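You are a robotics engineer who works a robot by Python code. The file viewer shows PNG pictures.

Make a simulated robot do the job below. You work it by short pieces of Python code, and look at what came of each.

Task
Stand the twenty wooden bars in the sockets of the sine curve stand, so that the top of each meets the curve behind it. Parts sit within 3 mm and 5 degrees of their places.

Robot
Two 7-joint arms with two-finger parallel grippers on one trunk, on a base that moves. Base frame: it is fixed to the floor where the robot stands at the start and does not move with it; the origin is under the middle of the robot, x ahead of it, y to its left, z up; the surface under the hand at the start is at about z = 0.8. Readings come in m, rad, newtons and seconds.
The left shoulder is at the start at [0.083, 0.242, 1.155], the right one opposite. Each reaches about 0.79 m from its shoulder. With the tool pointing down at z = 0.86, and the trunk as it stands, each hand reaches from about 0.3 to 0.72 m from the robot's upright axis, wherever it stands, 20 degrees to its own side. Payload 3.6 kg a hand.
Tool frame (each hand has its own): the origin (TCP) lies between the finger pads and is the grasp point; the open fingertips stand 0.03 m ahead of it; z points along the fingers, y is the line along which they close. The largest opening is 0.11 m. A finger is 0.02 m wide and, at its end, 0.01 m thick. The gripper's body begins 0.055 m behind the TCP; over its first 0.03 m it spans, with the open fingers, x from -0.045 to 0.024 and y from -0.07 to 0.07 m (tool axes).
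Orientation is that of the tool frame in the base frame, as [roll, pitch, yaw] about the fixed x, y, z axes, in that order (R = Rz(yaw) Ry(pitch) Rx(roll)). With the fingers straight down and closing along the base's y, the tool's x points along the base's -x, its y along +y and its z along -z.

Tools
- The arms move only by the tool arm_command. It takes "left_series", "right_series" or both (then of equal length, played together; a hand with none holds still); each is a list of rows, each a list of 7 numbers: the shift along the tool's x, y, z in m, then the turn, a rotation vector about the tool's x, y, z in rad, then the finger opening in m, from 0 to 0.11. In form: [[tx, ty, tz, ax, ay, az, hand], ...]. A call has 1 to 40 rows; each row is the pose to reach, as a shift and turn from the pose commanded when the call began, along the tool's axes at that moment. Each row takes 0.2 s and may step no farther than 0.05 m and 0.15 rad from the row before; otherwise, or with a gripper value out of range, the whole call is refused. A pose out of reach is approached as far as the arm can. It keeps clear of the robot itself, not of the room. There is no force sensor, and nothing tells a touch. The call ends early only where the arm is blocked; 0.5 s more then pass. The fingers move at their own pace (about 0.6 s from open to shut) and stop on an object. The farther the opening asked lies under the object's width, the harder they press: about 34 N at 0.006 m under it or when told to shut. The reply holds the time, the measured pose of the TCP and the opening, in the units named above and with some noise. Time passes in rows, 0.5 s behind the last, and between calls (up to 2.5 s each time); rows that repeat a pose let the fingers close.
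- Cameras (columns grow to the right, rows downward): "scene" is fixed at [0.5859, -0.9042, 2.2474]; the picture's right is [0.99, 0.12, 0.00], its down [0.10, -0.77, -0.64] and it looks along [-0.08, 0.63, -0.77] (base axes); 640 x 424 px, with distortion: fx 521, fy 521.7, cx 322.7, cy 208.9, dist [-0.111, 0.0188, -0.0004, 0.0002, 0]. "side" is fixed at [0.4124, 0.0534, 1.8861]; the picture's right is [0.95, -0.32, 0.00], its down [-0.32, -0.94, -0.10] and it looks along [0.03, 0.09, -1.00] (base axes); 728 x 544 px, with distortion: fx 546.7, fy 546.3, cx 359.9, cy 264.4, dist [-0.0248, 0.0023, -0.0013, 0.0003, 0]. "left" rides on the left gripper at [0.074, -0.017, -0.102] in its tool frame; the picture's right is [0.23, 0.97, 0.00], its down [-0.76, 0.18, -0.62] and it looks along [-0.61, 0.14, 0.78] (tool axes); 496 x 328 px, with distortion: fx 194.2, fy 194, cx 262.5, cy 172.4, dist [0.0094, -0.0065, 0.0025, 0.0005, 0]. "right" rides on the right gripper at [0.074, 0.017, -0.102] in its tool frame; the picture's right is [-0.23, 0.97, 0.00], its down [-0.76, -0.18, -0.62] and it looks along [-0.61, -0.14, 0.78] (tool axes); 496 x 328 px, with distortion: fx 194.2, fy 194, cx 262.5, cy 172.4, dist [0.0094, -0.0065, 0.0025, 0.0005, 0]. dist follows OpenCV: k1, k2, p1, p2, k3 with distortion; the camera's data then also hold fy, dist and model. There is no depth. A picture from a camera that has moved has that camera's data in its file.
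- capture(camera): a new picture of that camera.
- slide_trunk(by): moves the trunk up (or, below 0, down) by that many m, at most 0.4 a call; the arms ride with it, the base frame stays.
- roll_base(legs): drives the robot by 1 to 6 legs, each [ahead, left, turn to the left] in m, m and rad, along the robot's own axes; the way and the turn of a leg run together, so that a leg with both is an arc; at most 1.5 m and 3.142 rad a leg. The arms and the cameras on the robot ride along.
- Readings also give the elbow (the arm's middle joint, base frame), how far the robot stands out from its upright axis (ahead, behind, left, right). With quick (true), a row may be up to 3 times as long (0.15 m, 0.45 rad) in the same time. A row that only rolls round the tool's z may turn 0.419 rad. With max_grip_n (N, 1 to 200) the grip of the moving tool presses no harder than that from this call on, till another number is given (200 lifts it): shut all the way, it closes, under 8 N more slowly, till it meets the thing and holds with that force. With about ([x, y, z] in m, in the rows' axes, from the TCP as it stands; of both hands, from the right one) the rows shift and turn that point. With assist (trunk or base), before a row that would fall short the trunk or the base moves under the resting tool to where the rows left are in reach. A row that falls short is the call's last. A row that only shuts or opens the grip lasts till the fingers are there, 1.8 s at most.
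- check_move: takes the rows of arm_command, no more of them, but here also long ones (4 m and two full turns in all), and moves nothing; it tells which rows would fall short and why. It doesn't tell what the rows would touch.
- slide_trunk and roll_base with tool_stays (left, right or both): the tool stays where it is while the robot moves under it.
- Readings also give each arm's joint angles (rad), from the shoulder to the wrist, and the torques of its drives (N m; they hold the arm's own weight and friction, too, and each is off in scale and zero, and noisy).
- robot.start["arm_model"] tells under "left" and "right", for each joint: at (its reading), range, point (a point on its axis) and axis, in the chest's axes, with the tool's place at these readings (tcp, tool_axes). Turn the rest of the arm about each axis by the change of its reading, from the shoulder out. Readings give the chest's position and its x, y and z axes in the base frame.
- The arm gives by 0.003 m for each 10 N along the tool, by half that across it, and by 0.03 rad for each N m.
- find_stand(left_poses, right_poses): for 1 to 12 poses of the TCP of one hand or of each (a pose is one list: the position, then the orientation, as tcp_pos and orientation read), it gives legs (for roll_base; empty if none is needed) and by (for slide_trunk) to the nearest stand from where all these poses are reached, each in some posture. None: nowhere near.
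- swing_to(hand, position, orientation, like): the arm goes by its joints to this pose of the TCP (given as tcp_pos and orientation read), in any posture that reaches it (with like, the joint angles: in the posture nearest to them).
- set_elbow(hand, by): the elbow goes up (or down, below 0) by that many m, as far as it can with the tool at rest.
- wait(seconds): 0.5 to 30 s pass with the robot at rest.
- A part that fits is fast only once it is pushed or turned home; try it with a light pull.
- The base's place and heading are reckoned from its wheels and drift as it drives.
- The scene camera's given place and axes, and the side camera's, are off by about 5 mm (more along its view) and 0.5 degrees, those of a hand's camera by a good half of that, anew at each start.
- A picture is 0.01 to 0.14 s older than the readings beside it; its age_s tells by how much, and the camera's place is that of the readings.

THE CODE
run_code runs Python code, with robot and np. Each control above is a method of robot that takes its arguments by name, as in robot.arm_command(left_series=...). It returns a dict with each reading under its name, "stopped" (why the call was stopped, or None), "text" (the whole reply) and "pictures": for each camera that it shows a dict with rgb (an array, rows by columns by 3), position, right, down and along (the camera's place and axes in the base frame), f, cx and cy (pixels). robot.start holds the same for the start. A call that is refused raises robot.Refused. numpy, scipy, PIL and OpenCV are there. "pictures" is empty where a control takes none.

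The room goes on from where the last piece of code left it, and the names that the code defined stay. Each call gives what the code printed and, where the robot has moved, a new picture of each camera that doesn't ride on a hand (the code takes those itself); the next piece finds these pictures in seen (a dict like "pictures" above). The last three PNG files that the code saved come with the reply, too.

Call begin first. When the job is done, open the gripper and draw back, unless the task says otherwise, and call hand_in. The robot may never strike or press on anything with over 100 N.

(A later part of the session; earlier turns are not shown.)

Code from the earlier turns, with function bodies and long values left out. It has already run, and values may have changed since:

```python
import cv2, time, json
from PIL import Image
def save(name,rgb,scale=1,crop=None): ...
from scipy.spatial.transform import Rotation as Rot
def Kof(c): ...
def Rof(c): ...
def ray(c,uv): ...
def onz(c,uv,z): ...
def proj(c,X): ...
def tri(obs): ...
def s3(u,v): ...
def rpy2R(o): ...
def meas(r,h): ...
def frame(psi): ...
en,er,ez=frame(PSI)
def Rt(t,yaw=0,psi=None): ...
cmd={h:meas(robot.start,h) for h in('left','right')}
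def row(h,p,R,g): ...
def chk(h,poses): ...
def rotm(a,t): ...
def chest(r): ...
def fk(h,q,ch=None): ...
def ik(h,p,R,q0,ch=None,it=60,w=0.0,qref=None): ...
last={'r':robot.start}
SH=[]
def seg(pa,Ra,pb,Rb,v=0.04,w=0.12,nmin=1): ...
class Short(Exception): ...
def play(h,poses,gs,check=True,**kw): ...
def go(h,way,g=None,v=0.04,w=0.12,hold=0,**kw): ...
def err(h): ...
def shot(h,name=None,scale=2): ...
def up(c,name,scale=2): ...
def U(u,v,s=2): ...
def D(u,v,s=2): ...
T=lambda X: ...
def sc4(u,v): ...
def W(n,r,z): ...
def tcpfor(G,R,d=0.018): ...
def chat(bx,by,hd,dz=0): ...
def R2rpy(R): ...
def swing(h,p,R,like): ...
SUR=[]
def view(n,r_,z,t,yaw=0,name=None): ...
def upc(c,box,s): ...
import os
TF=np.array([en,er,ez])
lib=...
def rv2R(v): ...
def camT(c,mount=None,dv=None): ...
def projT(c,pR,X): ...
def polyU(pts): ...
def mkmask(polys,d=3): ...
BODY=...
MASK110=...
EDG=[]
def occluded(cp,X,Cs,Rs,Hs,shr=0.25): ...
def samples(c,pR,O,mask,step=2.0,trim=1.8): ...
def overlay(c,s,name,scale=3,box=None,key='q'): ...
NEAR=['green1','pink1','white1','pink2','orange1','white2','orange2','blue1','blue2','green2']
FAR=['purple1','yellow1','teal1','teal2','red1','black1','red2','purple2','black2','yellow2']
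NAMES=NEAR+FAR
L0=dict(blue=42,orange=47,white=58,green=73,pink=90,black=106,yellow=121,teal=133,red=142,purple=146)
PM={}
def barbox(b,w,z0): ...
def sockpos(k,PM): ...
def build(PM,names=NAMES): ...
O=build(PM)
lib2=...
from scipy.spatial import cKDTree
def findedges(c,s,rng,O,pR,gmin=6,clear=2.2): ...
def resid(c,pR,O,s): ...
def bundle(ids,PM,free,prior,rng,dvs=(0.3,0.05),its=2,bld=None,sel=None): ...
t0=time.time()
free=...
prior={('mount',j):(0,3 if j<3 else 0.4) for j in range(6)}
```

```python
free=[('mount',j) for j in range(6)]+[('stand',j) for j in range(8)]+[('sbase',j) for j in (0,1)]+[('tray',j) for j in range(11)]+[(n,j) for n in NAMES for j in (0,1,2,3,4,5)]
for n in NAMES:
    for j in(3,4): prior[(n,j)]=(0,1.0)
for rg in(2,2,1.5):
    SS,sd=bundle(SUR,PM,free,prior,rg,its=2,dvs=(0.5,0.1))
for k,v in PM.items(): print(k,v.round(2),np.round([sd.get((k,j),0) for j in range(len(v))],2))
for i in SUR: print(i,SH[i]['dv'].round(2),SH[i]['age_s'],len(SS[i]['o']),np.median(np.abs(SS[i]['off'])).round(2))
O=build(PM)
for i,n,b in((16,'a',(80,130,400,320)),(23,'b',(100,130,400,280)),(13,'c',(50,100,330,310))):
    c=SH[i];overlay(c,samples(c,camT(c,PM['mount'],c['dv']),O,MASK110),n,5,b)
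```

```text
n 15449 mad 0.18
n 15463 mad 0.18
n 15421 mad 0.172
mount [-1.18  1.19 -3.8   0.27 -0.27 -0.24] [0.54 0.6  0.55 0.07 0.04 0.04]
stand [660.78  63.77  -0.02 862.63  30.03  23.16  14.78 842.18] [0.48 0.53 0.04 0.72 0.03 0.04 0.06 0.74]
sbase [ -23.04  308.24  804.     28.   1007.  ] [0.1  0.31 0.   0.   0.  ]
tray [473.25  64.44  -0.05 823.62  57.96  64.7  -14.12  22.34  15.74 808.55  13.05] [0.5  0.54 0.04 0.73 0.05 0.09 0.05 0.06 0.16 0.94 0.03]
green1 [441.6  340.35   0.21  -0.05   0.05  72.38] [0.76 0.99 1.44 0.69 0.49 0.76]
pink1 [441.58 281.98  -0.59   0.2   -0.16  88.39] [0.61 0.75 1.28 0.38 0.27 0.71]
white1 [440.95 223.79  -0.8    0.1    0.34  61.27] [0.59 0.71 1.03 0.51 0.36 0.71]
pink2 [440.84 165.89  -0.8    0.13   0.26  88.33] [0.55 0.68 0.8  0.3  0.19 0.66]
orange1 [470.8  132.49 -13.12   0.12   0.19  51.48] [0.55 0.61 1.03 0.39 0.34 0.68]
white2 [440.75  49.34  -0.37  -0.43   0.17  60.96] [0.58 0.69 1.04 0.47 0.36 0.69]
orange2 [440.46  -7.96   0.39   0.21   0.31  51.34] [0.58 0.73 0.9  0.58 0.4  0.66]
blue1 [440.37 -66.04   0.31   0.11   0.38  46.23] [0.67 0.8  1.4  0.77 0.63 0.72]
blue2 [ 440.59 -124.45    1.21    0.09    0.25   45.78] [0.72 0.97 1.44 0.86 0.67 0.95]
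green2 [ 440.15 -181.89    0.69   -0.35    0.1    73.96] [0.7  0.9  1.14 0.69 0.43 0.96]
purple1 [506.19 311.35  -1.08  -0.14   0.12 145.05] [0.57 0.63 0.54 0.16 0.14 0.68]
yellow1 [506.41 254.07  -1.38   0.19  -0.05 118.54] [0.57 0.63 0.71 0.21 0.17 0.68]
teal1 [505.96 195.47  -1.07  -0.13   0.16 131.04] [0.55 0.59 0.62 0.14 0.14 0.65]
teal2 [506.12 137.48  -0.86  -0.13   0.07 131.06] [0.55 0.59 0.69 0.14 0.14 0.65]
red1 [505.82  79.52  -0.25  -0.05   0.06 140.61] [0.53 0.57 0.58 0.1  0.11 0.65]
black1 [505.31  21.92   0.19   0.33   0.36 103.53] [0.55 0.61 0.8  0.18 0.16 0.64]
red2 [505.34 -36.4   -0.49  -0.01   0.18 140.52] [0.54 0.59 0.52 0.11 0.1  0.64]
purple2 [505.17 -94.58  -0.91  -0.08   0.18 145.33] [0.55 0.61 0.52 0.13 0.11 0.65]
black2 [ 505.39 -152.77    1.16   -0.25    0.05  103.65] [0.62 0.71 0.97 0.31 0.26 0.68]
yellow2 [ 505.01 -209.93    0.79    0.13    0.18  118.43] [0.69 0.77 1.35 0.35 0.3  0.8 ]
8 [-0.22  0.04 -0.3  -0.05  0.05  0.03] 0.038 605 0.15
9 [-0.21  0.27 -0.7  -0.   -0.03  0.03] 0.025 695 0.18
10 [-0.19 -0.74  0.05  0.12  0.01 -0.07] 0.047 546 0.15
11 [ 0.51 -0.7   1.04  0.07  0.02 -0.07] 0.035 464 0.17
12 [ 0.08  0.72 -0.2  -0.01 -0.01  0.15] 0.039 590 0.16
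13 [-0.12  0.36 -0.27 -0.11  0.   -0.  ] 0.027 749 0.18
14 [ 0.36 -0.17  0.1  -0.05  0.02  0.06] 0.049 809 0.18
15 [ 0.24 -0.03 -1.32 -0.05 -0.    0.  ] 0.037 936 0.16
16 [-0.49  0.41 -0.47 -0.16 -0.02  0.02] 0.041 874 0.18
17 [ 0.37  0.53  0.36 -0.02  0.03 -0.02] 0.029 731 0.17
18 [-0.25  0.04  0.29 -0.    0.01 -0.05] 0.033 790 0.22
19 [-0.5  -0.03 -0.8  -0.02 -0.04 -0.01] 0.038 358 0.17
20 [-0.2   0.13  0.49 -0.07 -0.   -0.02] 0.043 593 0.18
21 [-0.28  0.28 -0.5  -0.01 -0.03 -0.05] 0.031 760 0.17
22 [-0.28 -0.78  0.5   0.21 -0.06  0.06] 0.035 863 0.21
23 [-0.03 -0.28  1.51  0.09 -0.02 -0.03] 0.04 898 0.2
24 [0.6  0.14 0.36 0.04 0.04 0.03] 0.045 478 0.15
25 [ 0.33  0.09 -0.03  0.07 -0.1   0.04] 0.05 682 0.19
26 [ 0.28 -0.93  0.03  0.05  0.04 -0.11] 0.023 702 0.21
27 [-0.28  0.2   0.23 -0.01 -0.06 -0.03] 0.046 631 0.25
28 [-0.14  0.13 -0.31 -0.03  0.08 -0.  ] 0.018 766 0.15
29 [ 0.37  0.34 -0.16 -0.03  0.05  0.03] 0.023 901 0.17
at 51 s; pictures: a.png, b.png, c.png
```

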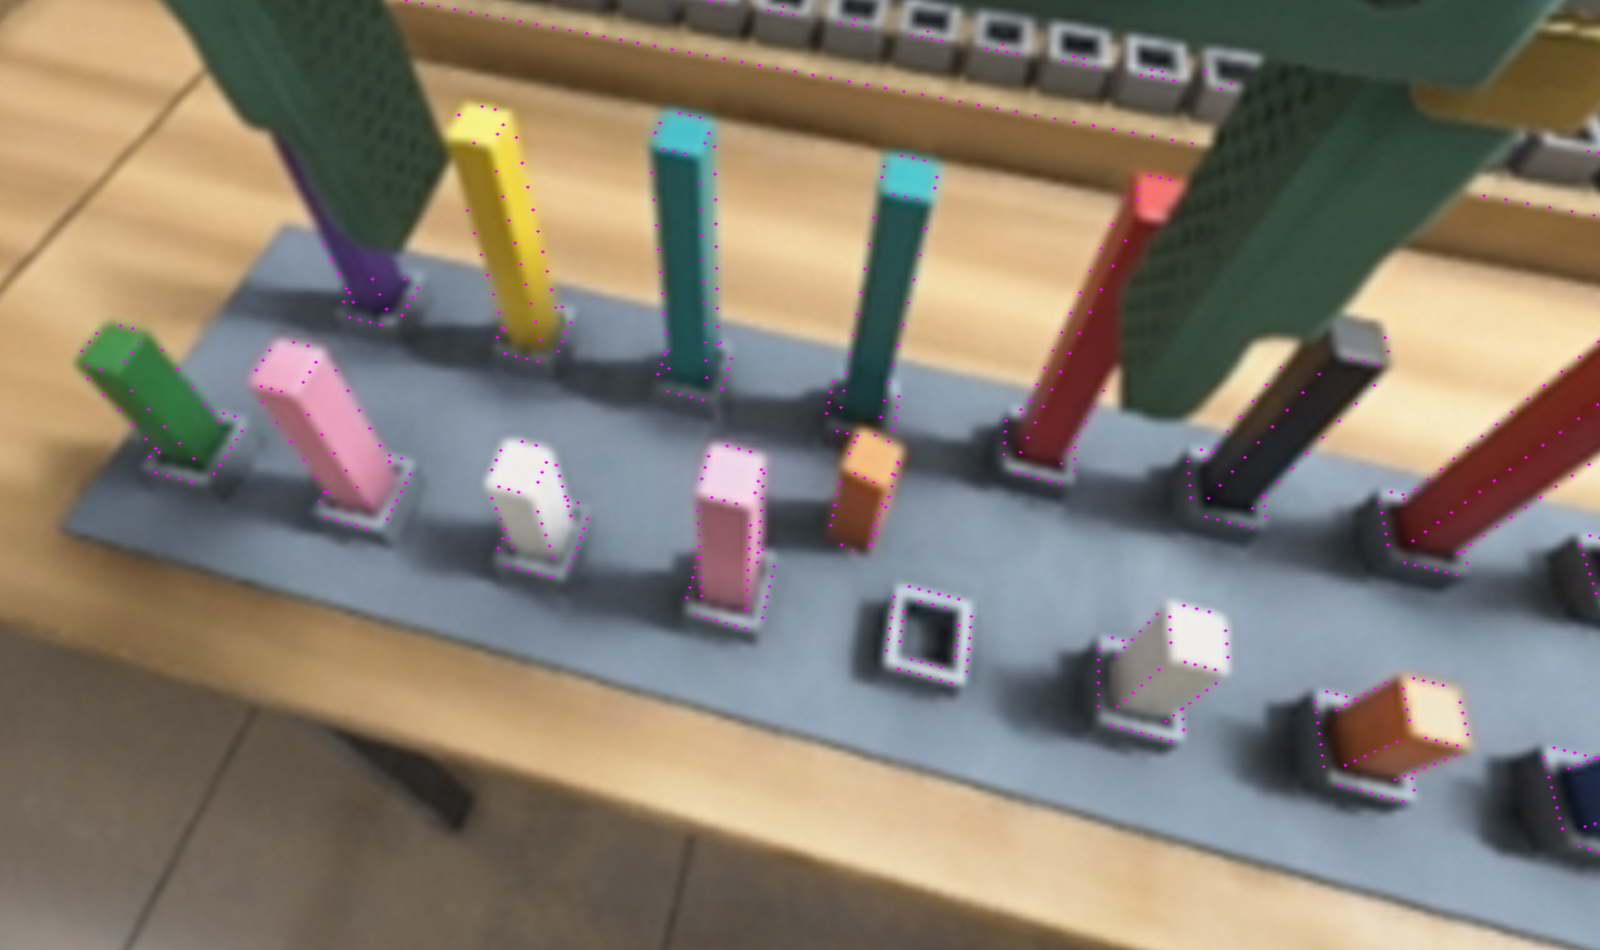

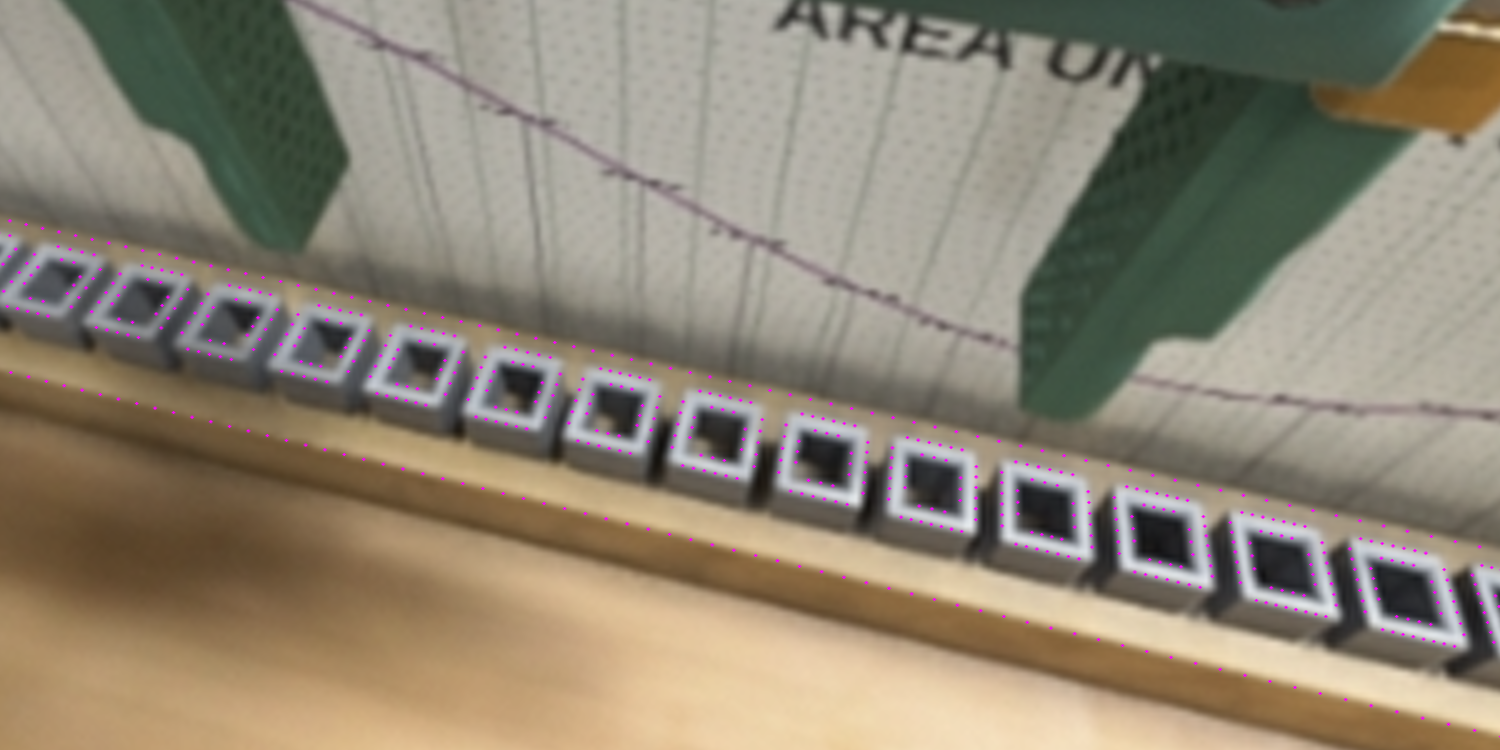

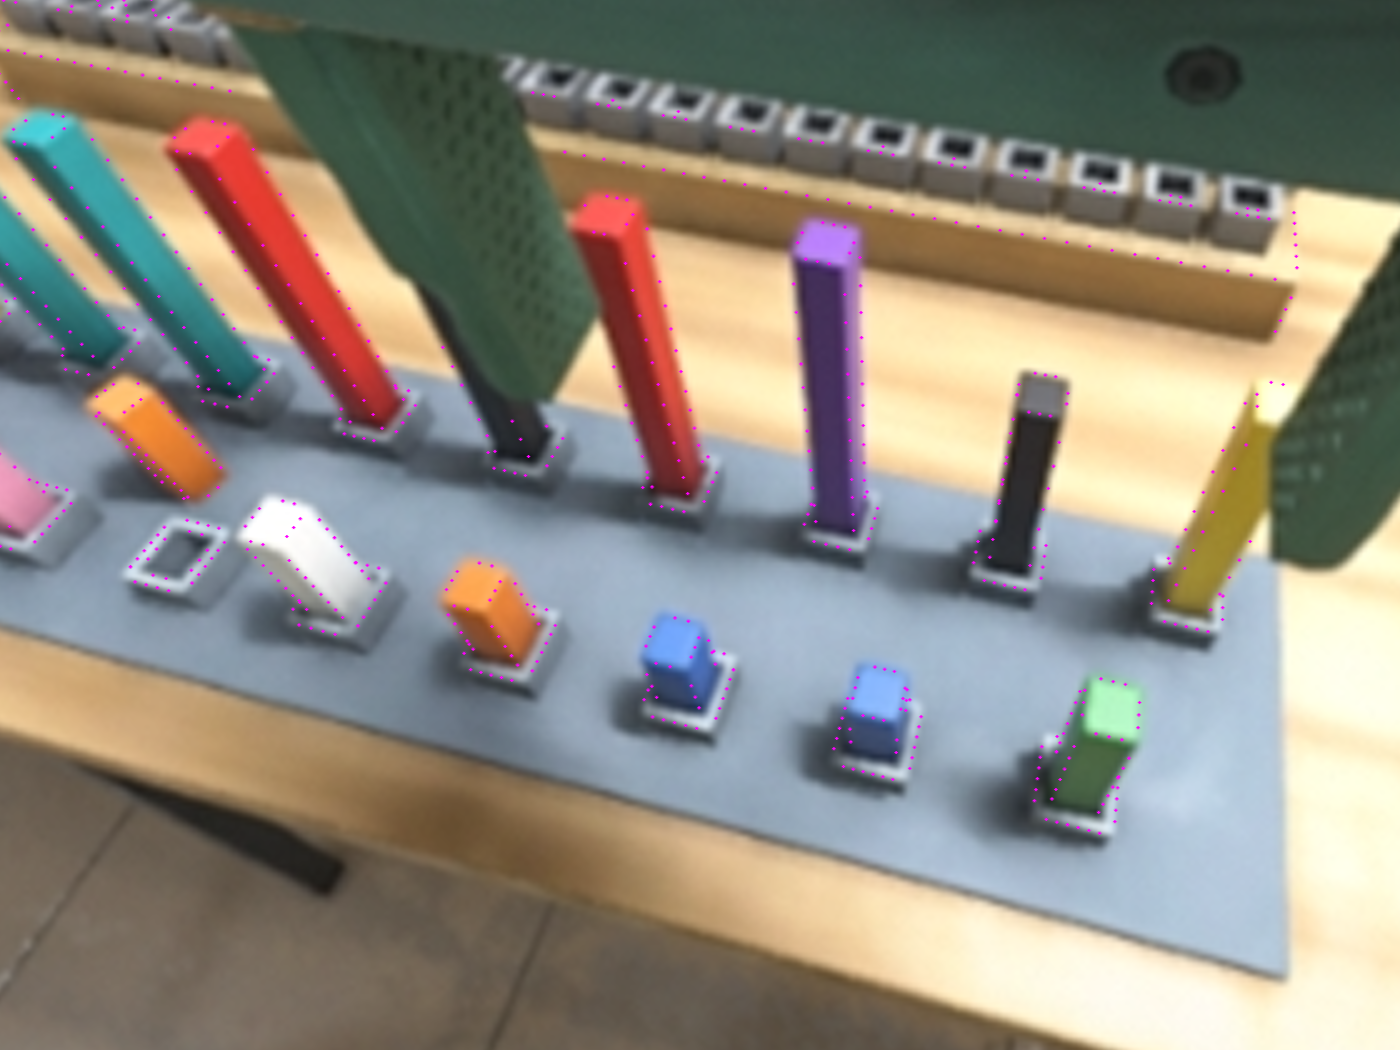

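```python
def ortho(c,org,ax,ay,nx,ny,res):
    gx,gy=np.meshgrid(np.arange(nx)*res,np.arange(ny)*res)
    X=np.array(org)+gx.reshape(-1,1)*np.array(ax)+gy.reshape(-1,1)*np.array(ay)
    q=projT(c,camT(c,PM['mount'],c.get('dv')),X).reshape(ny,nx,2).astype(np.float32)
    return cv2.remap(c['rgb'],q[...,0],q[...,1],cv2.INTER_CUBIC)
LEN=96+50*np.sin(2*np.pi*(np.arange(20)+.5)/20)
ims=[]
for i in (27,21,10):
    im=ortho(SH[i],(PM['stand'][0]+26,384,1020),(0,-1,0),(0,0,-1),1600,450,0.4)
    for k in range(20):
        sp=sockpos(k,PM);cv2.circle(im,(int((384-sp[1])/.4),int((1020-PM['stand'][7]-LEN[k])/.4)),3,(255,0,0),-1)
    ims.append(im)
Image.fromarray(np.vstack(ims)).save('a.png')
def setg(h,g,n=4,**kw):
    return play(h,[cmd[h]]*n,[g]*n,check=False,**kw)
go('left',[(W(0.56,0.10,1.10),Rt(50))],hold=2)
FS={}
for g in(0.11,0.08,0.05,0.03,0.019,0.012):
    r=setg('left',g);FS[g]=shot('left');print(g,r['left_gripper_width'],err('left'))
ims=[upc(FS[g],(70,70,400,240),3) for g in(0.11,0.08,0.05,0.03,0.019,0.012)]
Image.fromarray(np.vstack([np.hstack(ims[i:i+2]) for i in(0,2,4)])).save('b.png')
```

```text
0.11 0.1099 (array([-0.362 ,  0.3279,  1.2   ]), array([ 0.0973, -0.0044, -0.2579]))
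0.08 0.0802 (array([0.038 , 0.2279, 0.8   ]), array([ 0.0973, -0.0044, -0.2579]))
0.05 0.05 (array([-0.562 ,  0.7279, -0.4   ]), array([ 0.1074,  0.1713, -0.0996]))
0.03 0.0301 (array([-0.562 ,  0.4279, -0.6   ]), array([ 0.1074,  0.1713, -0.0996]))
0.019 0.0191 (array([ 0.738 , -0.2721,  0.    ]), array([ 0.1074,  0.1713, -0.0996]))
0.012 0.012 (array([ 0.438 , -0.4721,  0.7   ]), array([ 0.1076,  0.1712, -0.2142]))
at 60 s; pictures: scene, side, a.png, b.png
```

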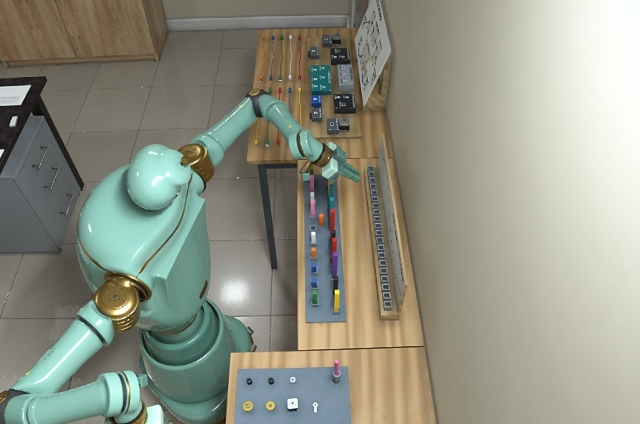

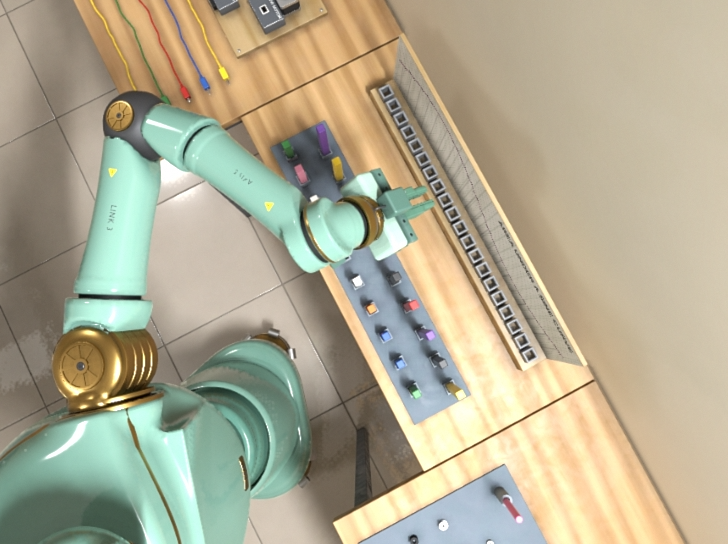

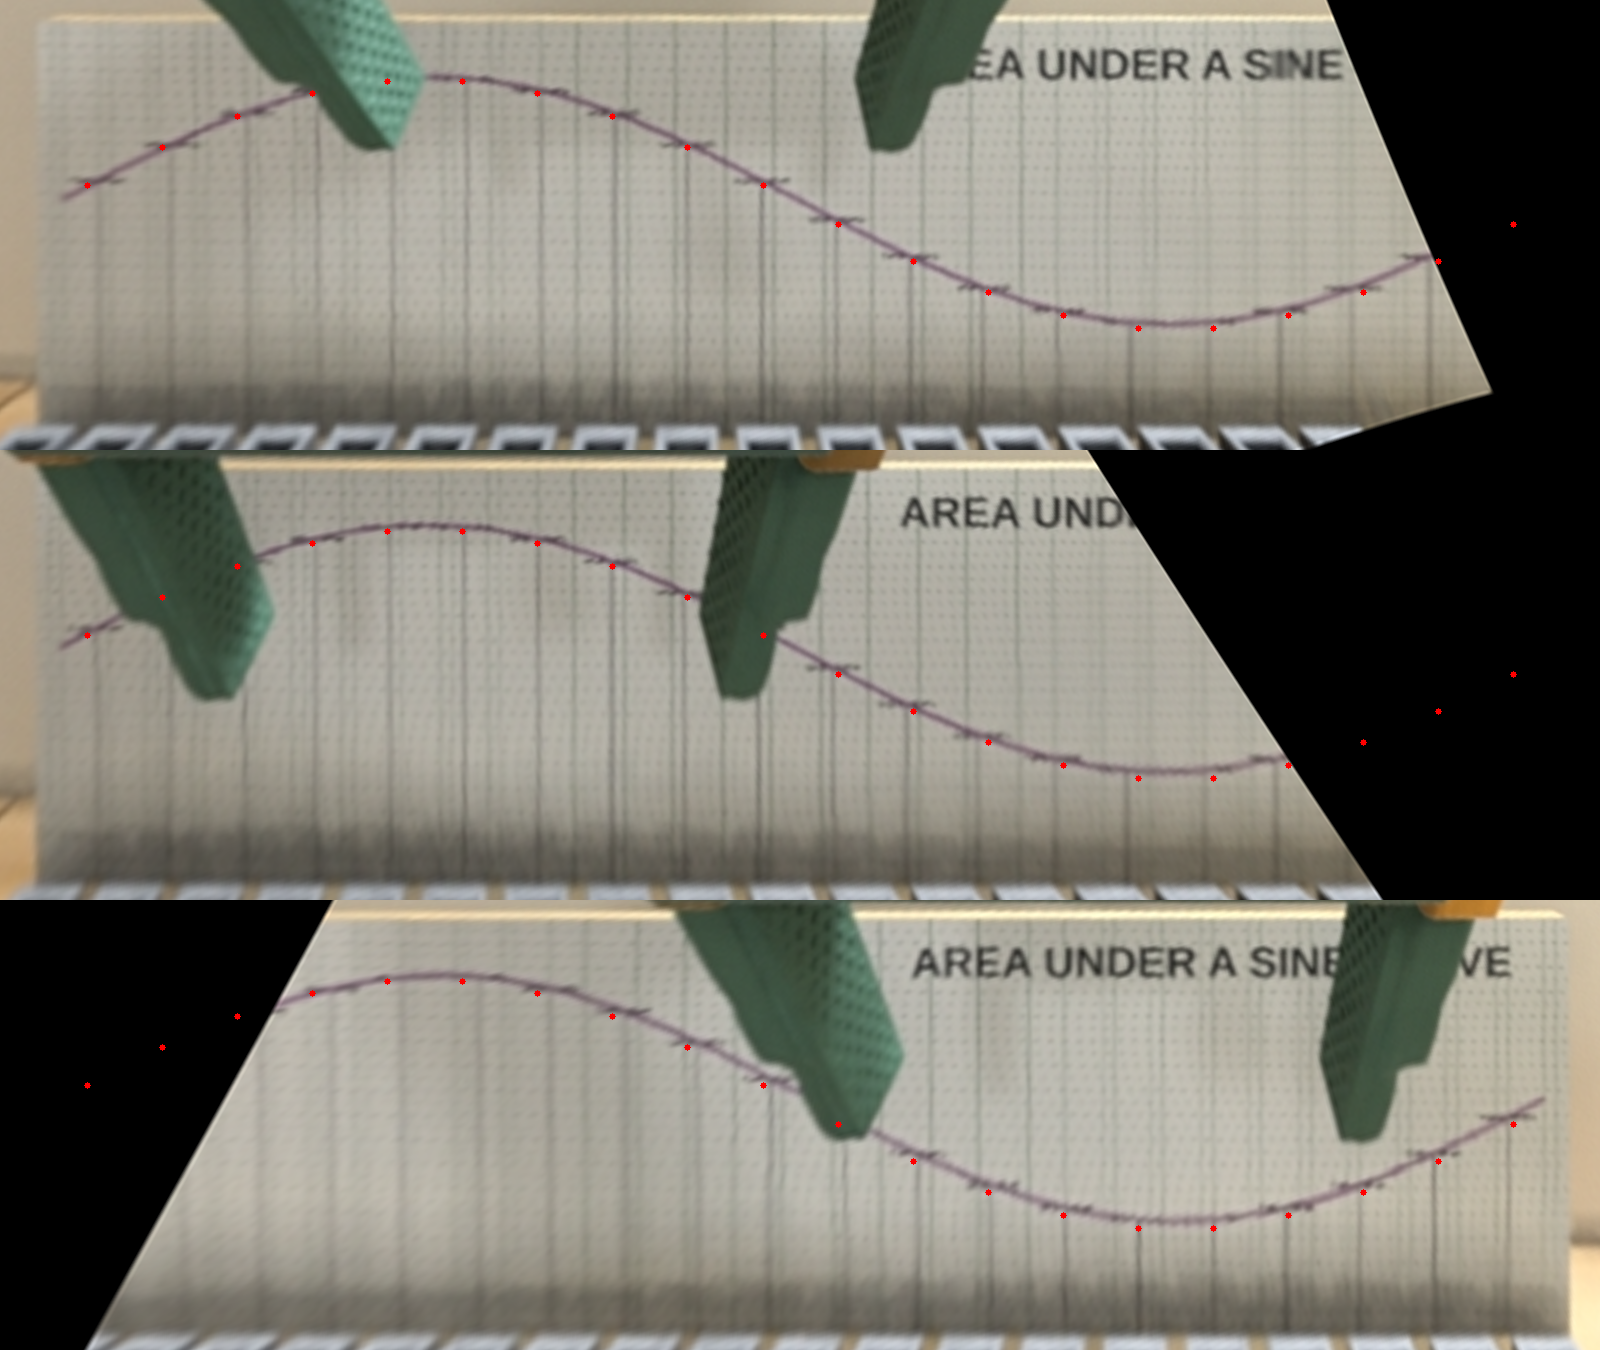

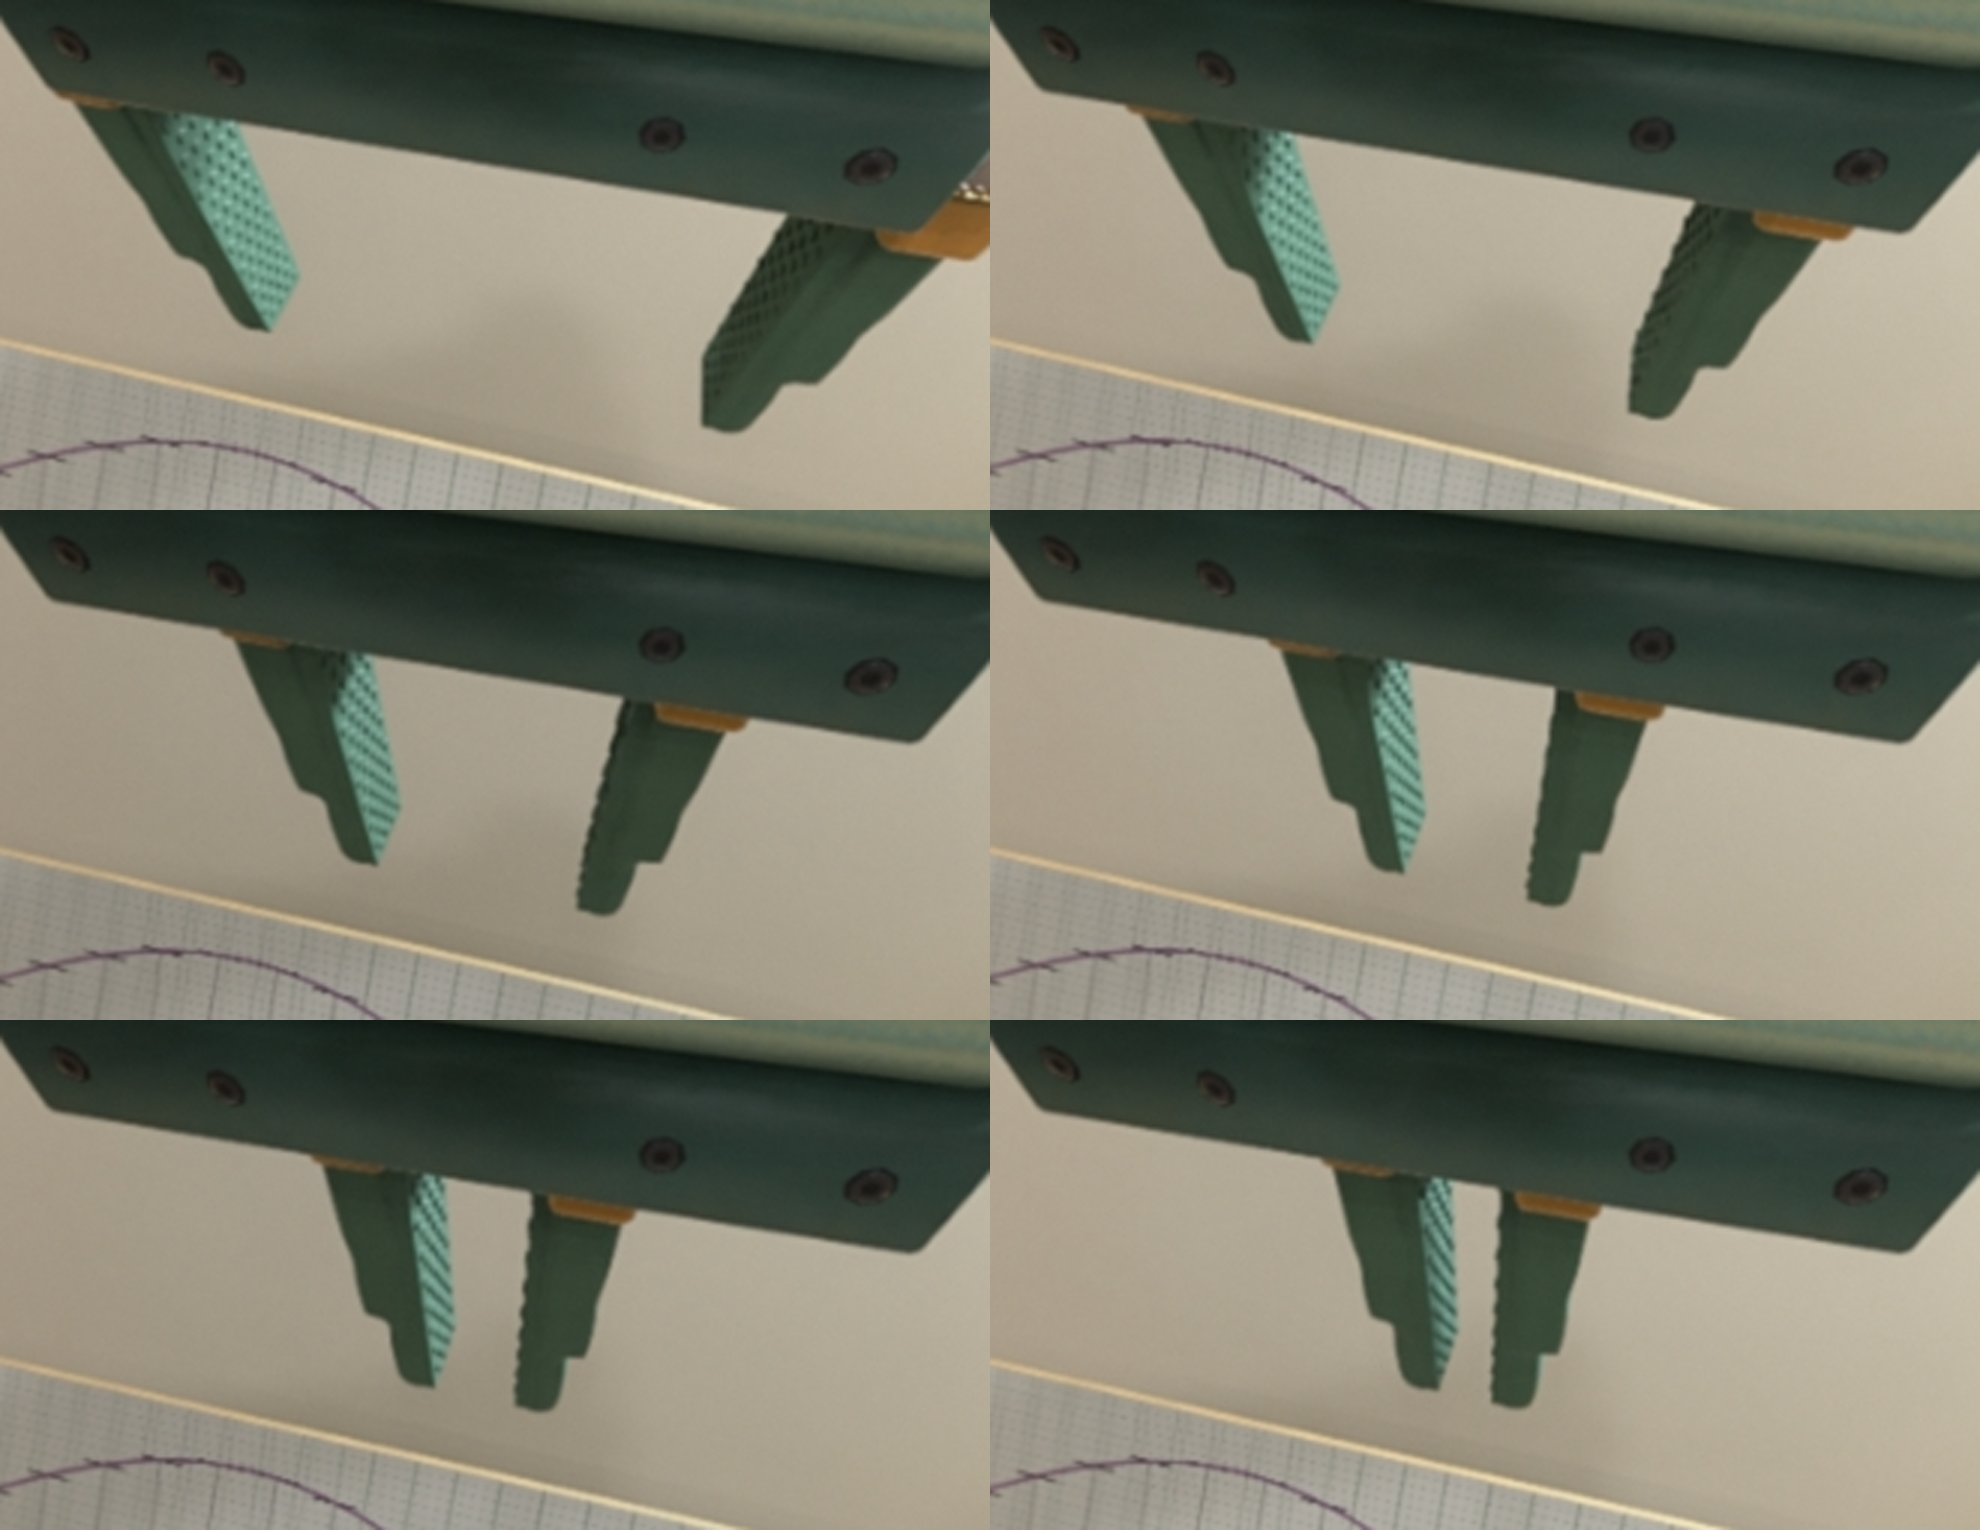

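```python
c0=robot.start['pictures']['left'];p0,R0=meas(robot.start,'left')
# nominal mount (tool frame)
Ms=[(Rof(SH[i])@SH[i]['tool'][1]) for i in SUR];u,s_,v=np.linalg.svd(np.mean(Ms,0));RCn=u@v
PCn=np.array([74.,-16.6,-102.3]);print(RCn,np.mean([SH[i]['tool'][1].T@(SH[i]['position']-SH[i]['tool'][0]) for i in SUR],0)*1000, R0.T@(c0['position']-p0)*1000)
def mountpose(m): return PCn+RCn.T@m[:3], rv2R(m[3:6]).T@RCn
pc,Rc=mountpose(PM['mount']);print(pc)
def F3(u,v,col=0,rowi=0): return np.array([495-(((u-990*col)+.5)/3-.5+70),327-(((v-510*rowi)+.5)/3-.5+70)])
def rayc(uv):
    n=cv2.undistortPoints(np.array(uv,float).reshape(-1,1,2),Kof(c0),np.array(c0['dist'])).reshape(-1,2)
    d=np.r_[n[0],1]@Rc;return d/np.linalg.norm(d)
def triF(obs):
    A=np.zeros((3,3));b=np.zeros(3)
    for uv,y in obs:
        d=rayc(uv);M=np.eye(3)-np.outer(d,d);A+=M;b+=M@(pc-[0,y,0])
    return np.linalg.solve(A,b)
print('near tip',triF([(F3(270,331),55),(F3(703,426),-55),(F3(1312,344,1),40),(F3(1630,412,1),-40),(F3(377,865,0,1),25),(F3(578,909,0,1),-25),(F3(1404,874,1,1),15),(F3(1528,900,1,1),-15)]))
print('far tip',triF([(F3(299,277),55),(F3(703,357),-55),(F3(1339,287,1),40),(F3(401,806,0,1),25)]))
def onx(uv,x=10): d=rayc(uv);return pc+d*(x-pc[0])/d[0]
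for uv in[(515,1406),(545,1412),(558,1400),(565,1358),(585,1356),(597,1305),(621,1225),(634,1215),(434,1388),(405,1382),(393,1360),(389,1324),(366,1313),(353,1260),(326,1168)]:
    print(uv,onx(F3(*uv,0,2),10).round(1))
```

```text
[[ 0.2262  0.9741  0.0006]
 [-0.762   0.1774 -0.6228]
 [-0.6068  0.1404  0.7824]] [  72.6863  -16.3502 -103.4687] [  74.2262  -16.3211 -102.5097]
[  75.1335  -18.0737 -106.0181]
near tip [12.4225 -1.072  24.6818]
far tip [-6.3938 -0.748  25.5786]
(515, 1406) [ 10.  -10.8  30.2]
(545, 1412) [ 10.  -18.5  29.9]
(558, 1400) [ 10.  -20.9  22.1]
(565, 1358) [ 10.  -20.4   2.4]
(585, 1356) [ 10.  -24.4  -0. ]
(597, 1305) [ 10.  -24.1 -18.4]
(621, 1225) [ 10.  -24.5 -40. ]
(634, 1215) [ 10.  -26.  -42.6]
(434, 1388) [10.  10.5 29.9]
(405, 1382) [10.  18.4 30.1]
(393, 1360) [10.  20.3 19.5]
(389, 1324) [10.  19.1  3.1]
(366, 1313) [10.  24.1  0.4]
(353, 1260) [ 10.   23.7 -18. ]
(326, 1168) [ 10.   24.  -41.5]
at 60 s; pictures: none, as the robot has not moved
```

```python
def toolT(c,dv=None):
    """tool pose (mm, table frame) from a picture's camera pose"""
    p,R=camT(c,PM['mount'],dv);pc,Rc=mountpose(PM['mount']);Rtl=R.T@Rc;return p-Rtl@pc,Rtl
def locate(c,O,mask,rngs=(2.5,1.5),sd=(1.0,0.12),sel=None):
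    dv=np.zeros(6);sd=np.repeat(sd,3)
    for rg in rngs:
        pR=camT(c,PM['mount'],dv);s=findedges(c,samples(c,pR,O,mask),rg,O,pR)
        if sel is not None:
            ok=sel(O,s);s={k:v[ok] for k,v in s.items()}
        for it in range(3):
            r0=resid(c,camT(c,PM['mount'],dv),O,s)
            J=np.array([(resid(c,camT(c,PM['mount'],dv+0.01*e),O,s)-r0)/0.01 for e in np.eye(6)]).T
            w=s['w']/(1+(r0/(0.25*rg))**2)/0.7**2
            dv=dv-np.linalg.solve(J.T@(J*w[:,None])+np.diag(1/sd**2),J.T@(w*r0)+dv/sd**2)
    c['dv']=dv;c['nfit']=len(r0);c['mad']=np.median(np.abs(r0));return dv
MASK19=mkmask([BODY,[(340,215),(445,240),(446,345),(432,390),(400,385),(382,340)],[(490,250),(570,265),(556,330),(533,372),(512,405),(480,400)]])
PM['sbase'][3]=28.5
O=build(PM)
setg('left',0.019)
go('left',[(W(0.62,0.10,1.02),Rt(25)),(W(0.63,0.10,0.96),Rt(25))],hold=1)
def rep(tag):
    c=shot('left');c['mask']=MASK19;dv=locate(c,O,MASK19);b=TF@cmd['left'][0]*1000
    a,Ra=toolT(c);v,Rv=toolT(c,dv);rd=TF@c['tool'][0]*1000
    print(tag,last['r']['t'],'reply',(rd-b).round(1),'pic',(a-b).round(1),'vis',(v-b).round(1),'rot',np.degrees(Rot.from_matrix(Ra@(TF@cmd['left'][1]).T).as_rotvec()).round(2),np.degrees(Rot.from_matrix(Rv@(TF@cmd['left'][1]).T).as_rotvec()).round(2));return c
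rep('arrive')
for i in range(4): last['r']=robot.wait(seconds=0.7);rep('wait')
for i in range(5): go('left',[cmd['left']]);rep('hold')
for i in range(3): go('left',[(cmd['left'][0]+0.0005*er,None)]);rep('r+.5')
for i in range(5): go('left',[(cmd['left'][0]-0.004*ez,None)]);c=rep('z-4')
overlay(c,samples(c,camT(c,PM['mount'],c['dv']),O,MASK19),'a');
```

```text
arrive 62.8 reply [ 1.6 -1.4  0.3] pic [ 3.5 -1.6  2.2] vis [ 2.7 -1.5  1. ] rot [0.1  0.06 0.11] [-0.01  0.1   0.07]
wait 63.5 reply [ 1.7 -1.3  0.3] pic [ 3.6 -1.5  2.1] vis [ 2.8 -1.5  1. ] rot [0.08 0.04 0.12] [-0.02  0.07  0.09]
wait 64.2 reply [ 1.7 -1.3  0.3] pic [ 3.6 -1.5  2.2] vis [ 2.8 -1.4  1.1] rot [0.09 0.03 0.13] [-0.02  0.07  0.1 ]
wait 64.9 reply [ 1.7 -1.3  0.3] pic [ 3.6 -1.5  2.1] vis [ 2.7 -1.5  1.1] rot [0.09 0.03 0.13] [-0.02  0.07  0.09]
wait 65.6 reply [ 1.7 -1.3  0.3] pic [ 3.6 -1.5  2.1] vis [ 2.8 -1.5  1.1] rot [0.09 0.03 0.13] [-0.02  0.07  0.09]
hold 65.8 reply [ 1.7 -1.3  0.3] pic [ 3.6 -1.5  2.1] vis [ 2.8 -1.5  1.1] rot [0.09 0.03 0.13] [-0.02  0.07  0.09]
hold 66.1 reply [ 1.7 -1.3  0.3] pic [ 3.6 -1.5  2.1] vis [ 2.8 -1.5  1.1] rot [0.09 0.03 0.13] [-0.02  0.07  0.09]
hold 66.4 reply [ 1.7 -1.3  0.3] pic [ 3.6 -1.5  2.1] vis [ 2.8 -1.5  1.1] rot [0.09 0.03 0.13] [-0.02  0.07  0.09]
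hold 66.7 reply [ 1.7 -1.3  0.3] pic [ 3.6 -1.5  2.1] vis [ 2.8 -1.5  1.1] rot [0.09 0.03 0.13] [-0.02  0.07  0.09]
hold 67.0 reply [ 1.7 -1.3  0.3] pic [ 3.6 -1.5  2.1] vis [ 2.8 -1.5  1.1] rot [0.09 0.03 0.13] [-0.02  0.07  0.09]
r+.5 67.6 reply [ 0.9 -0.9  1. ] pic [ 1.7 -0.7  1.8] vis [ 2.1 -0.9  1.5] rot [-0.    0.05  0.11] [-0.02  0.02  0.09]
r+.5 67.9 reply [ 1.  -1.4  1.1] pic [ 1.8 -1.3  1.8] vis [ 2.2 -1.5  1.6] rot [-0.    0.06  0.11] [-0.04  0.03  0.08]
r+.5 68.3 reply [ 1.3 -1.1 -0.8] pic [ 2.2 -1.3  0.8] vis [ 1.6 -1.2  1.1] rot [0.04 0.05 0.05] [-0.01  0.03  0.11]
z-4 69.0 reply [1.1 0.4 0.5] pic [ 0.9 -0.3  1.4] vis [ 1.4 -0.2  1.3] rot [-0.04  0.04  0.1 ] [-0.05  0.01  0.1 ]
z-4 69.5 reply [-0.2  0.8  0.5] pic [1.5 0.9 1.5] vis [0.8 0.3 1.3] rot [0.01 0.   0.05] [-0.01  0.02  0.09]
z-4 70.0 reply [0.7 0.4 1.4] pic [1.5 0.7 3.3] vis [1.2 0.2 1.7] rot [ 0.07 -0.02  0.15] [-0.    0.04  0.1 ]
z-4 70.6 reply [ 0.1 -0.9  1.1] pic [ 0.8 -1.4  2.3] vis [ 1.3 -0.4  1.7] rot [-0.02  0.14  0.05] [-0.07  0.12  0.09]
z-4 71.1 reply [1.1 0.3 1.5] pic [0.4 1.  2.7] vis [1.6 0.3 1.8] rot [0.04 0.1  0.19] [-0.02  0.09  0.11]
at 71 s; pictures: scene, side, a.png
```

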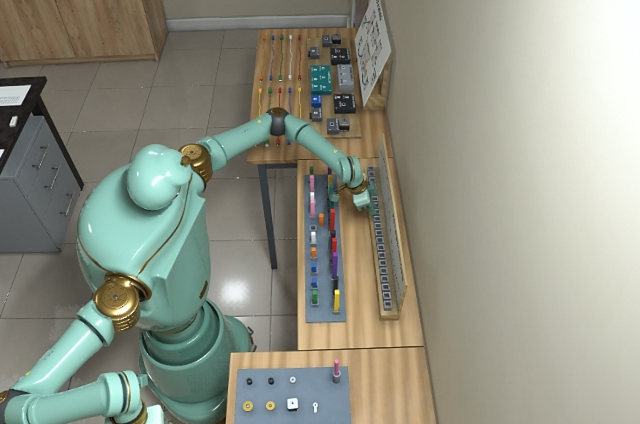

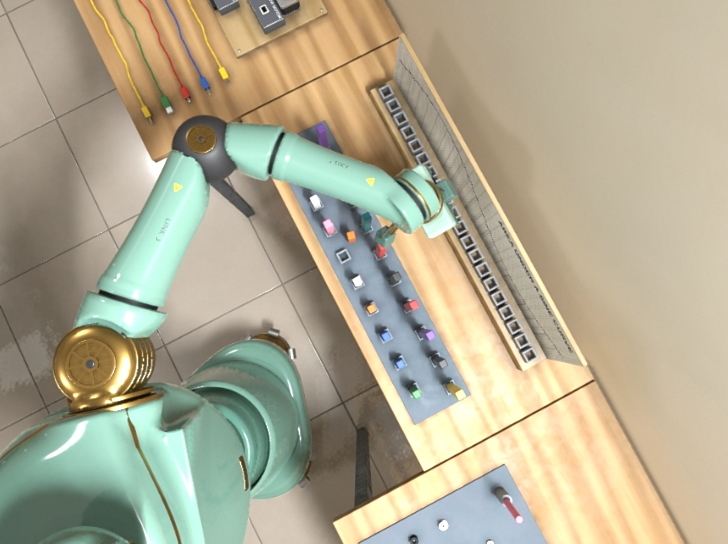

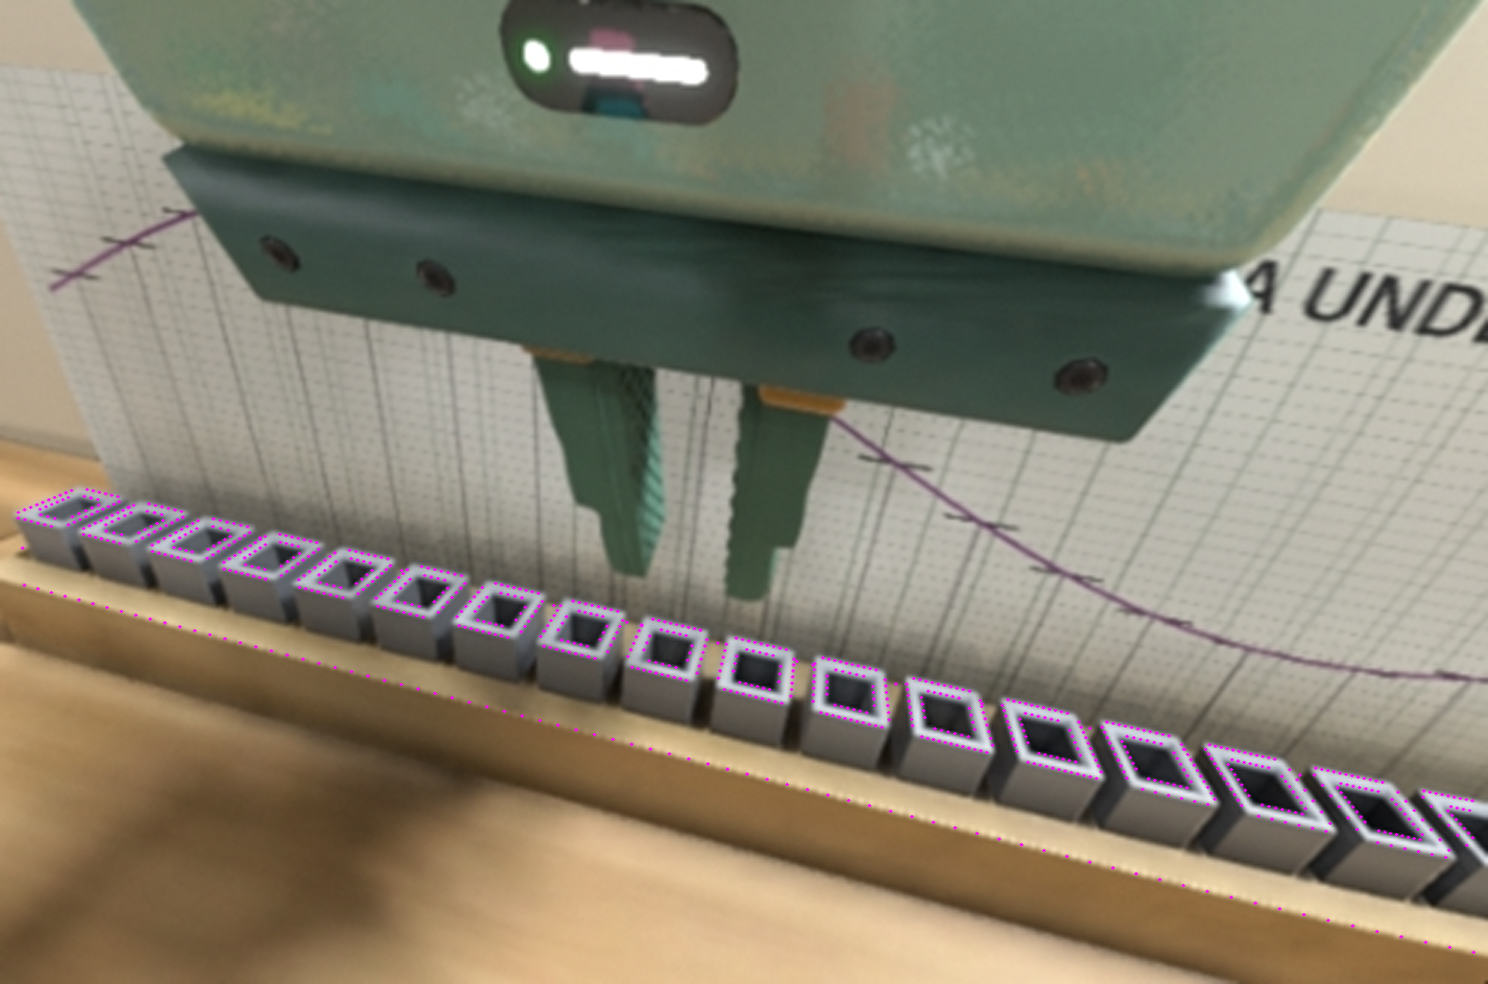

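```python
for i in range(len(SH)-18,len(SH)): SH[i]['mask']=MASK19
extra=[len(SH)-18,len(SH)-1]
free=[('stand',j) for j in range(8)]+[('sbase',j) for j in (0,1)]+[('tray',j) for j in range(11)]+[(n,j) for n in NAMES for j in (0,1,2,3,4,5)]
SS,sd=bundle(SUR+extra,PM,free,prior,1.5,its=2,dvs=(0.7,0.05))
print(PM['stand'].round(2),PM['tray'].round(2))
COL=['black','yellow','teal','red','purple','purple','red','teal','yellow','black','pink','green','white','orange','blue','blue','orange','white','green','pink']
LEN=95.8+50*np.sin(2*np.pi*(np.arange(20)+.5)/20)
for n in NAMES:
    Lc=LEN[COL.index(n[:-1])];print(n,round(PM[n][5]-Lc,2),end='; ');PM[n][5]=Lc
    b=PM[n];top=barbox(b,13,0)[0];b[0],b[1]=top[0],top[1];b[3]=b[4]=0
lib3=r'''
BW=13.0
FC=np.array([3.0,-0.9,25.1])   # middle of the fingertips in my tool frame
def build(PM,names=None):
    Cs=[];Rs=[];Hs=[];kd=[];nm=[]
    def add(n,c,R,h,k): nm.append(n);Cs.append(c);Rs.append(R);Hs.append(h);kd.append(k)
    s=PM['stand'];R=rv2R([0,0,s[2]]);hh=(s[3]-s[7])/2;used=[w for w in WHERE.values() if isinstance(w,int)]
    for k in range(20):
        c=np.array([s[0],s[1],s[3]-hh])+R[:,1]*(9.5-k)*s[4]
        add('so%d'%k,c,R,[s[5]/2,s[5]/2,hh],2)
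        if k not in used: add('si%d'%k,c,R,[s[6]/2,s[6]/2,hh],1)
    b=PM['sbase'];add('base',np.array([s[0],s[1],(s[7]+b[2])/2])+R[:,0]*(b[0]+b[3])/2,R,[(b[3]-b[0])/2,b[1],(s[7]-b[2])/2],0)
    t=PM['tray']
    for n in NAMES:
        if WHERE[n]=='hand': continue
        c,R,h=barbox(PM[n],t[10],t[9] if WHERE[n]=='tray' else s[7]);add(n,c,R,h,4 if (n=='orange1' and WHERE[n]=='tray') else 0)
    R=rv2R([0,0,t[2]]);hh=(t[3]-t[9])/2
    for j,sg in enumerate((-1,1)):
        for k in range(10):
            c=np.array([t[0],t[1],t[3]-hh])+R[:,0]*sg*t[5]/2+R[:,1]*((4.5-k)*t[4]+sg*t[6])
            add('ho%d_%d'%(j,k),c,R,[t[7]/2,t[7]/2,hh],2)
            if (j,k)==(0,4) or WHERE[NAMES[10*j+k]]!='tray': add('hi%d_%d'%(j,k),c,R,[t[8]/2,t[8]/2,hh],1)
    return dict(C=np.array(Cs),R=np.array(Rs),H=np.array(Hs,float),kind=np.array(kd),name=nm)
def toolcam(): return mountpose(PM['mount'])
def hullmask(c,boxes,d=2):
    m=np.zeros((328,496),np.uint8);sg=np.array([[a,b,e] for a in(-1,1) for b in(-1,1) for e in(-1,1)])
    for C_,R_,H_ in boxes:
        q=projT(c,toolcam(),C_+(sg*H_)@R_.T);cv2.fillConvexPoly(m,cv2.convexHull(np.round(q).astype(np.int32)),1)
    return cv2.dilate(m,np.ones((2*d+1,2*d+1),np.uint8))>0
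def fingers(g,inf=0.0):
    B=[]
    for s in(-1,1):
        B.append((FC+[0,s*(g/2+5.25),-14],np.eye(3),np.array([9.6,5.25,14])+inf))
        B.append((FC+[0,s*(g/2+7.5),-57],np.eye(3),np.array([9.6,7.5,30])+inf))
    return B
MBODY=mkmask([BODY],4)
def heldbox(hb):
    """hb: bottom centre p, R in the tool frame, length L"""
    return hb['p']+hb['R'][:,2]*hb['L']/2,hb['R'],np.array([PM['tray'][10]/2,PM['tray'][10]/2,hb['L']/2])
HB=[None]
def look(name=None,sel=None):
    c=shot('left');g=c['g']*1000
    c['mask']=MBODY|hullmask(c,fingers(g)+([heldbox(HB[0])] if HB[0] else []),3)
    c['O']=build(PM);locate(c,c['O'],c['mask'],sd=(1.0,0.07),sel=sel)
    c['tv']=toolT(c,c['dv'])
    if name: show(c,name)
    return c
def show(c,name,scale=4,box=(100,90,400,328)):
    s=samples(c,camT(c,PM['mount'],c['dv']),c['O'],c['mask']);q=s['q']
    if 'hs' in c: q=np.r_[q,c['hs']['q']]
    return overlay(c,dict(q=q),name,scale,box)
def fitheld(c,hb,sd=(1.0,1.0,1.0,1.0,1.0,1.0),rngs=(3,2,1.5),zmin=None):
    """fit the held bar in the tool frame; parameters: shift of the grip point and turn, in the bar's axes"""
    pR=toolcam();g=c['g']*1000;sd=np.array(sd,float);x=np.zeros(6);fb=fingers(g,1.5)
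    def mk(x):
        R=hb['R']@rv2R(x[3:]);G=hb['p']+hb['R']@(np.array([0,0,hb['L']-10])+x[:3])
        h=dict(hb,p=G-R[:,2]*(hb['L']-10),R=R);B=[heldbox(h)]+fb
        return h,dict(C=np.array([b[0] for b in B]),R=np.array([b[1] for b in B]),H=np.array([b[2] for b in B]),kind=np.array([4,3,3,3,3]))
    for rg in rngs:
        h,O=mk(x);s=samples(c,pR,O,MBODY,step=1.0)
        if zmin is not None:
            ok=(s['X']@c['tv'][1].T+c['tv'][0])[:,2]>zmin;s={k:v[ok] for k,v in s.items()}
        s=findedges(c,s,rg,O,pR,gmin=4)
        for it in range(3):
            r0=resid(c,pR,mk(x)[1],s);J=np.array([(resid(c,pR,mk(x+0.01*e)[1],s)-r0)/0.01 for e in np.eye(6)]).T
            w=s['w']/(1+(r0/(0.25*rg))**2)/0.6**2;Hh=J.T@(J*w[:,None])+np.diag(1/sd**2)
            x=x-np.linalg.solve(Hh,J.T@(w*r0)+x/sd**2)
    h,O=mk(x);c['hs']=samples(c,pR,O,MBODY);c['hx']=x;c['hsd']=np.sqrt(np.diag(np.linalg.inv(Hh)));c['hmad']=np.median(np.abs(r0));c['hn']=len(r0);c['hfit']=s
    return h
def cmdT(): return TF@cmd['left'][0]*1000,TF@cmd['left'][1]
def goT(way,**kw): return go('left',[(TF.T@np.array(p,float)/1000,None if R is None else TF.T@R) for p,R in way],**kw)
def RT(t,yaw=0): return TF@Rt(t,yaw)
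def rvd(R): return np.degrees(Rot.from_matrix(R).as_rotvec())
'''
WHERE={n:'tray' for n in NAMES}
exec(lib3)
TILT=25
def grasp_pose(n,below=11,tip=11):
    b=PM[n];R=RT(TILT,b[2] if n=='orange1' else PM['tray'][2]);G=np.array([b[0],b[1],PM['tray'][9]+b[5]-below]);return G-R@(FC-[0,0,tip]),R
n='black2';p,R=grasp_pose(n)
goT([((610,100,1010),R),((560,0,1030),R),(p+[0,0,100],R),(p+[0,0,40],R)],g=0.028,hold=1)
c=look('a');print(c['dv'].round(2),c['nfit'],c['mad'],c['tv'][0]-cmdT()[0],rvd(c['tv'][1]@R.T))
```

```text
n 16879 mad 0.172
[660.68  63.82  -0.01 862.84  30.01  23.09  14.88 842.15] [473.19  64.45  -0.05 823.84  57.94  64.69 -14.12  22.33  15.73 808.9   13.04]
green1 -0.85; pink1 0.31; white1 0.73; pink2 0.24; orange1 0.12; white2 0.42; orange2 -0.01; blue1 -0.27; blue2 -0.68; green2 0.72; purple1 -0.2; yellow1 -0.08; teal1 -0.2; teal2 -0.22; red1 0.11; black1 -0.26; red2 -0.03; purple2 0.01; black2 -0.1; yellow2 -0.15; [ 1.11 -0.42 -1.16  0.03 -0.09  0.01] 686 0.239936870608852 [-0.1477 -0.7303  1.8631] [0.0854 0.0025 0.1572]
at 74 s; pictures: scene, side, a.png
```

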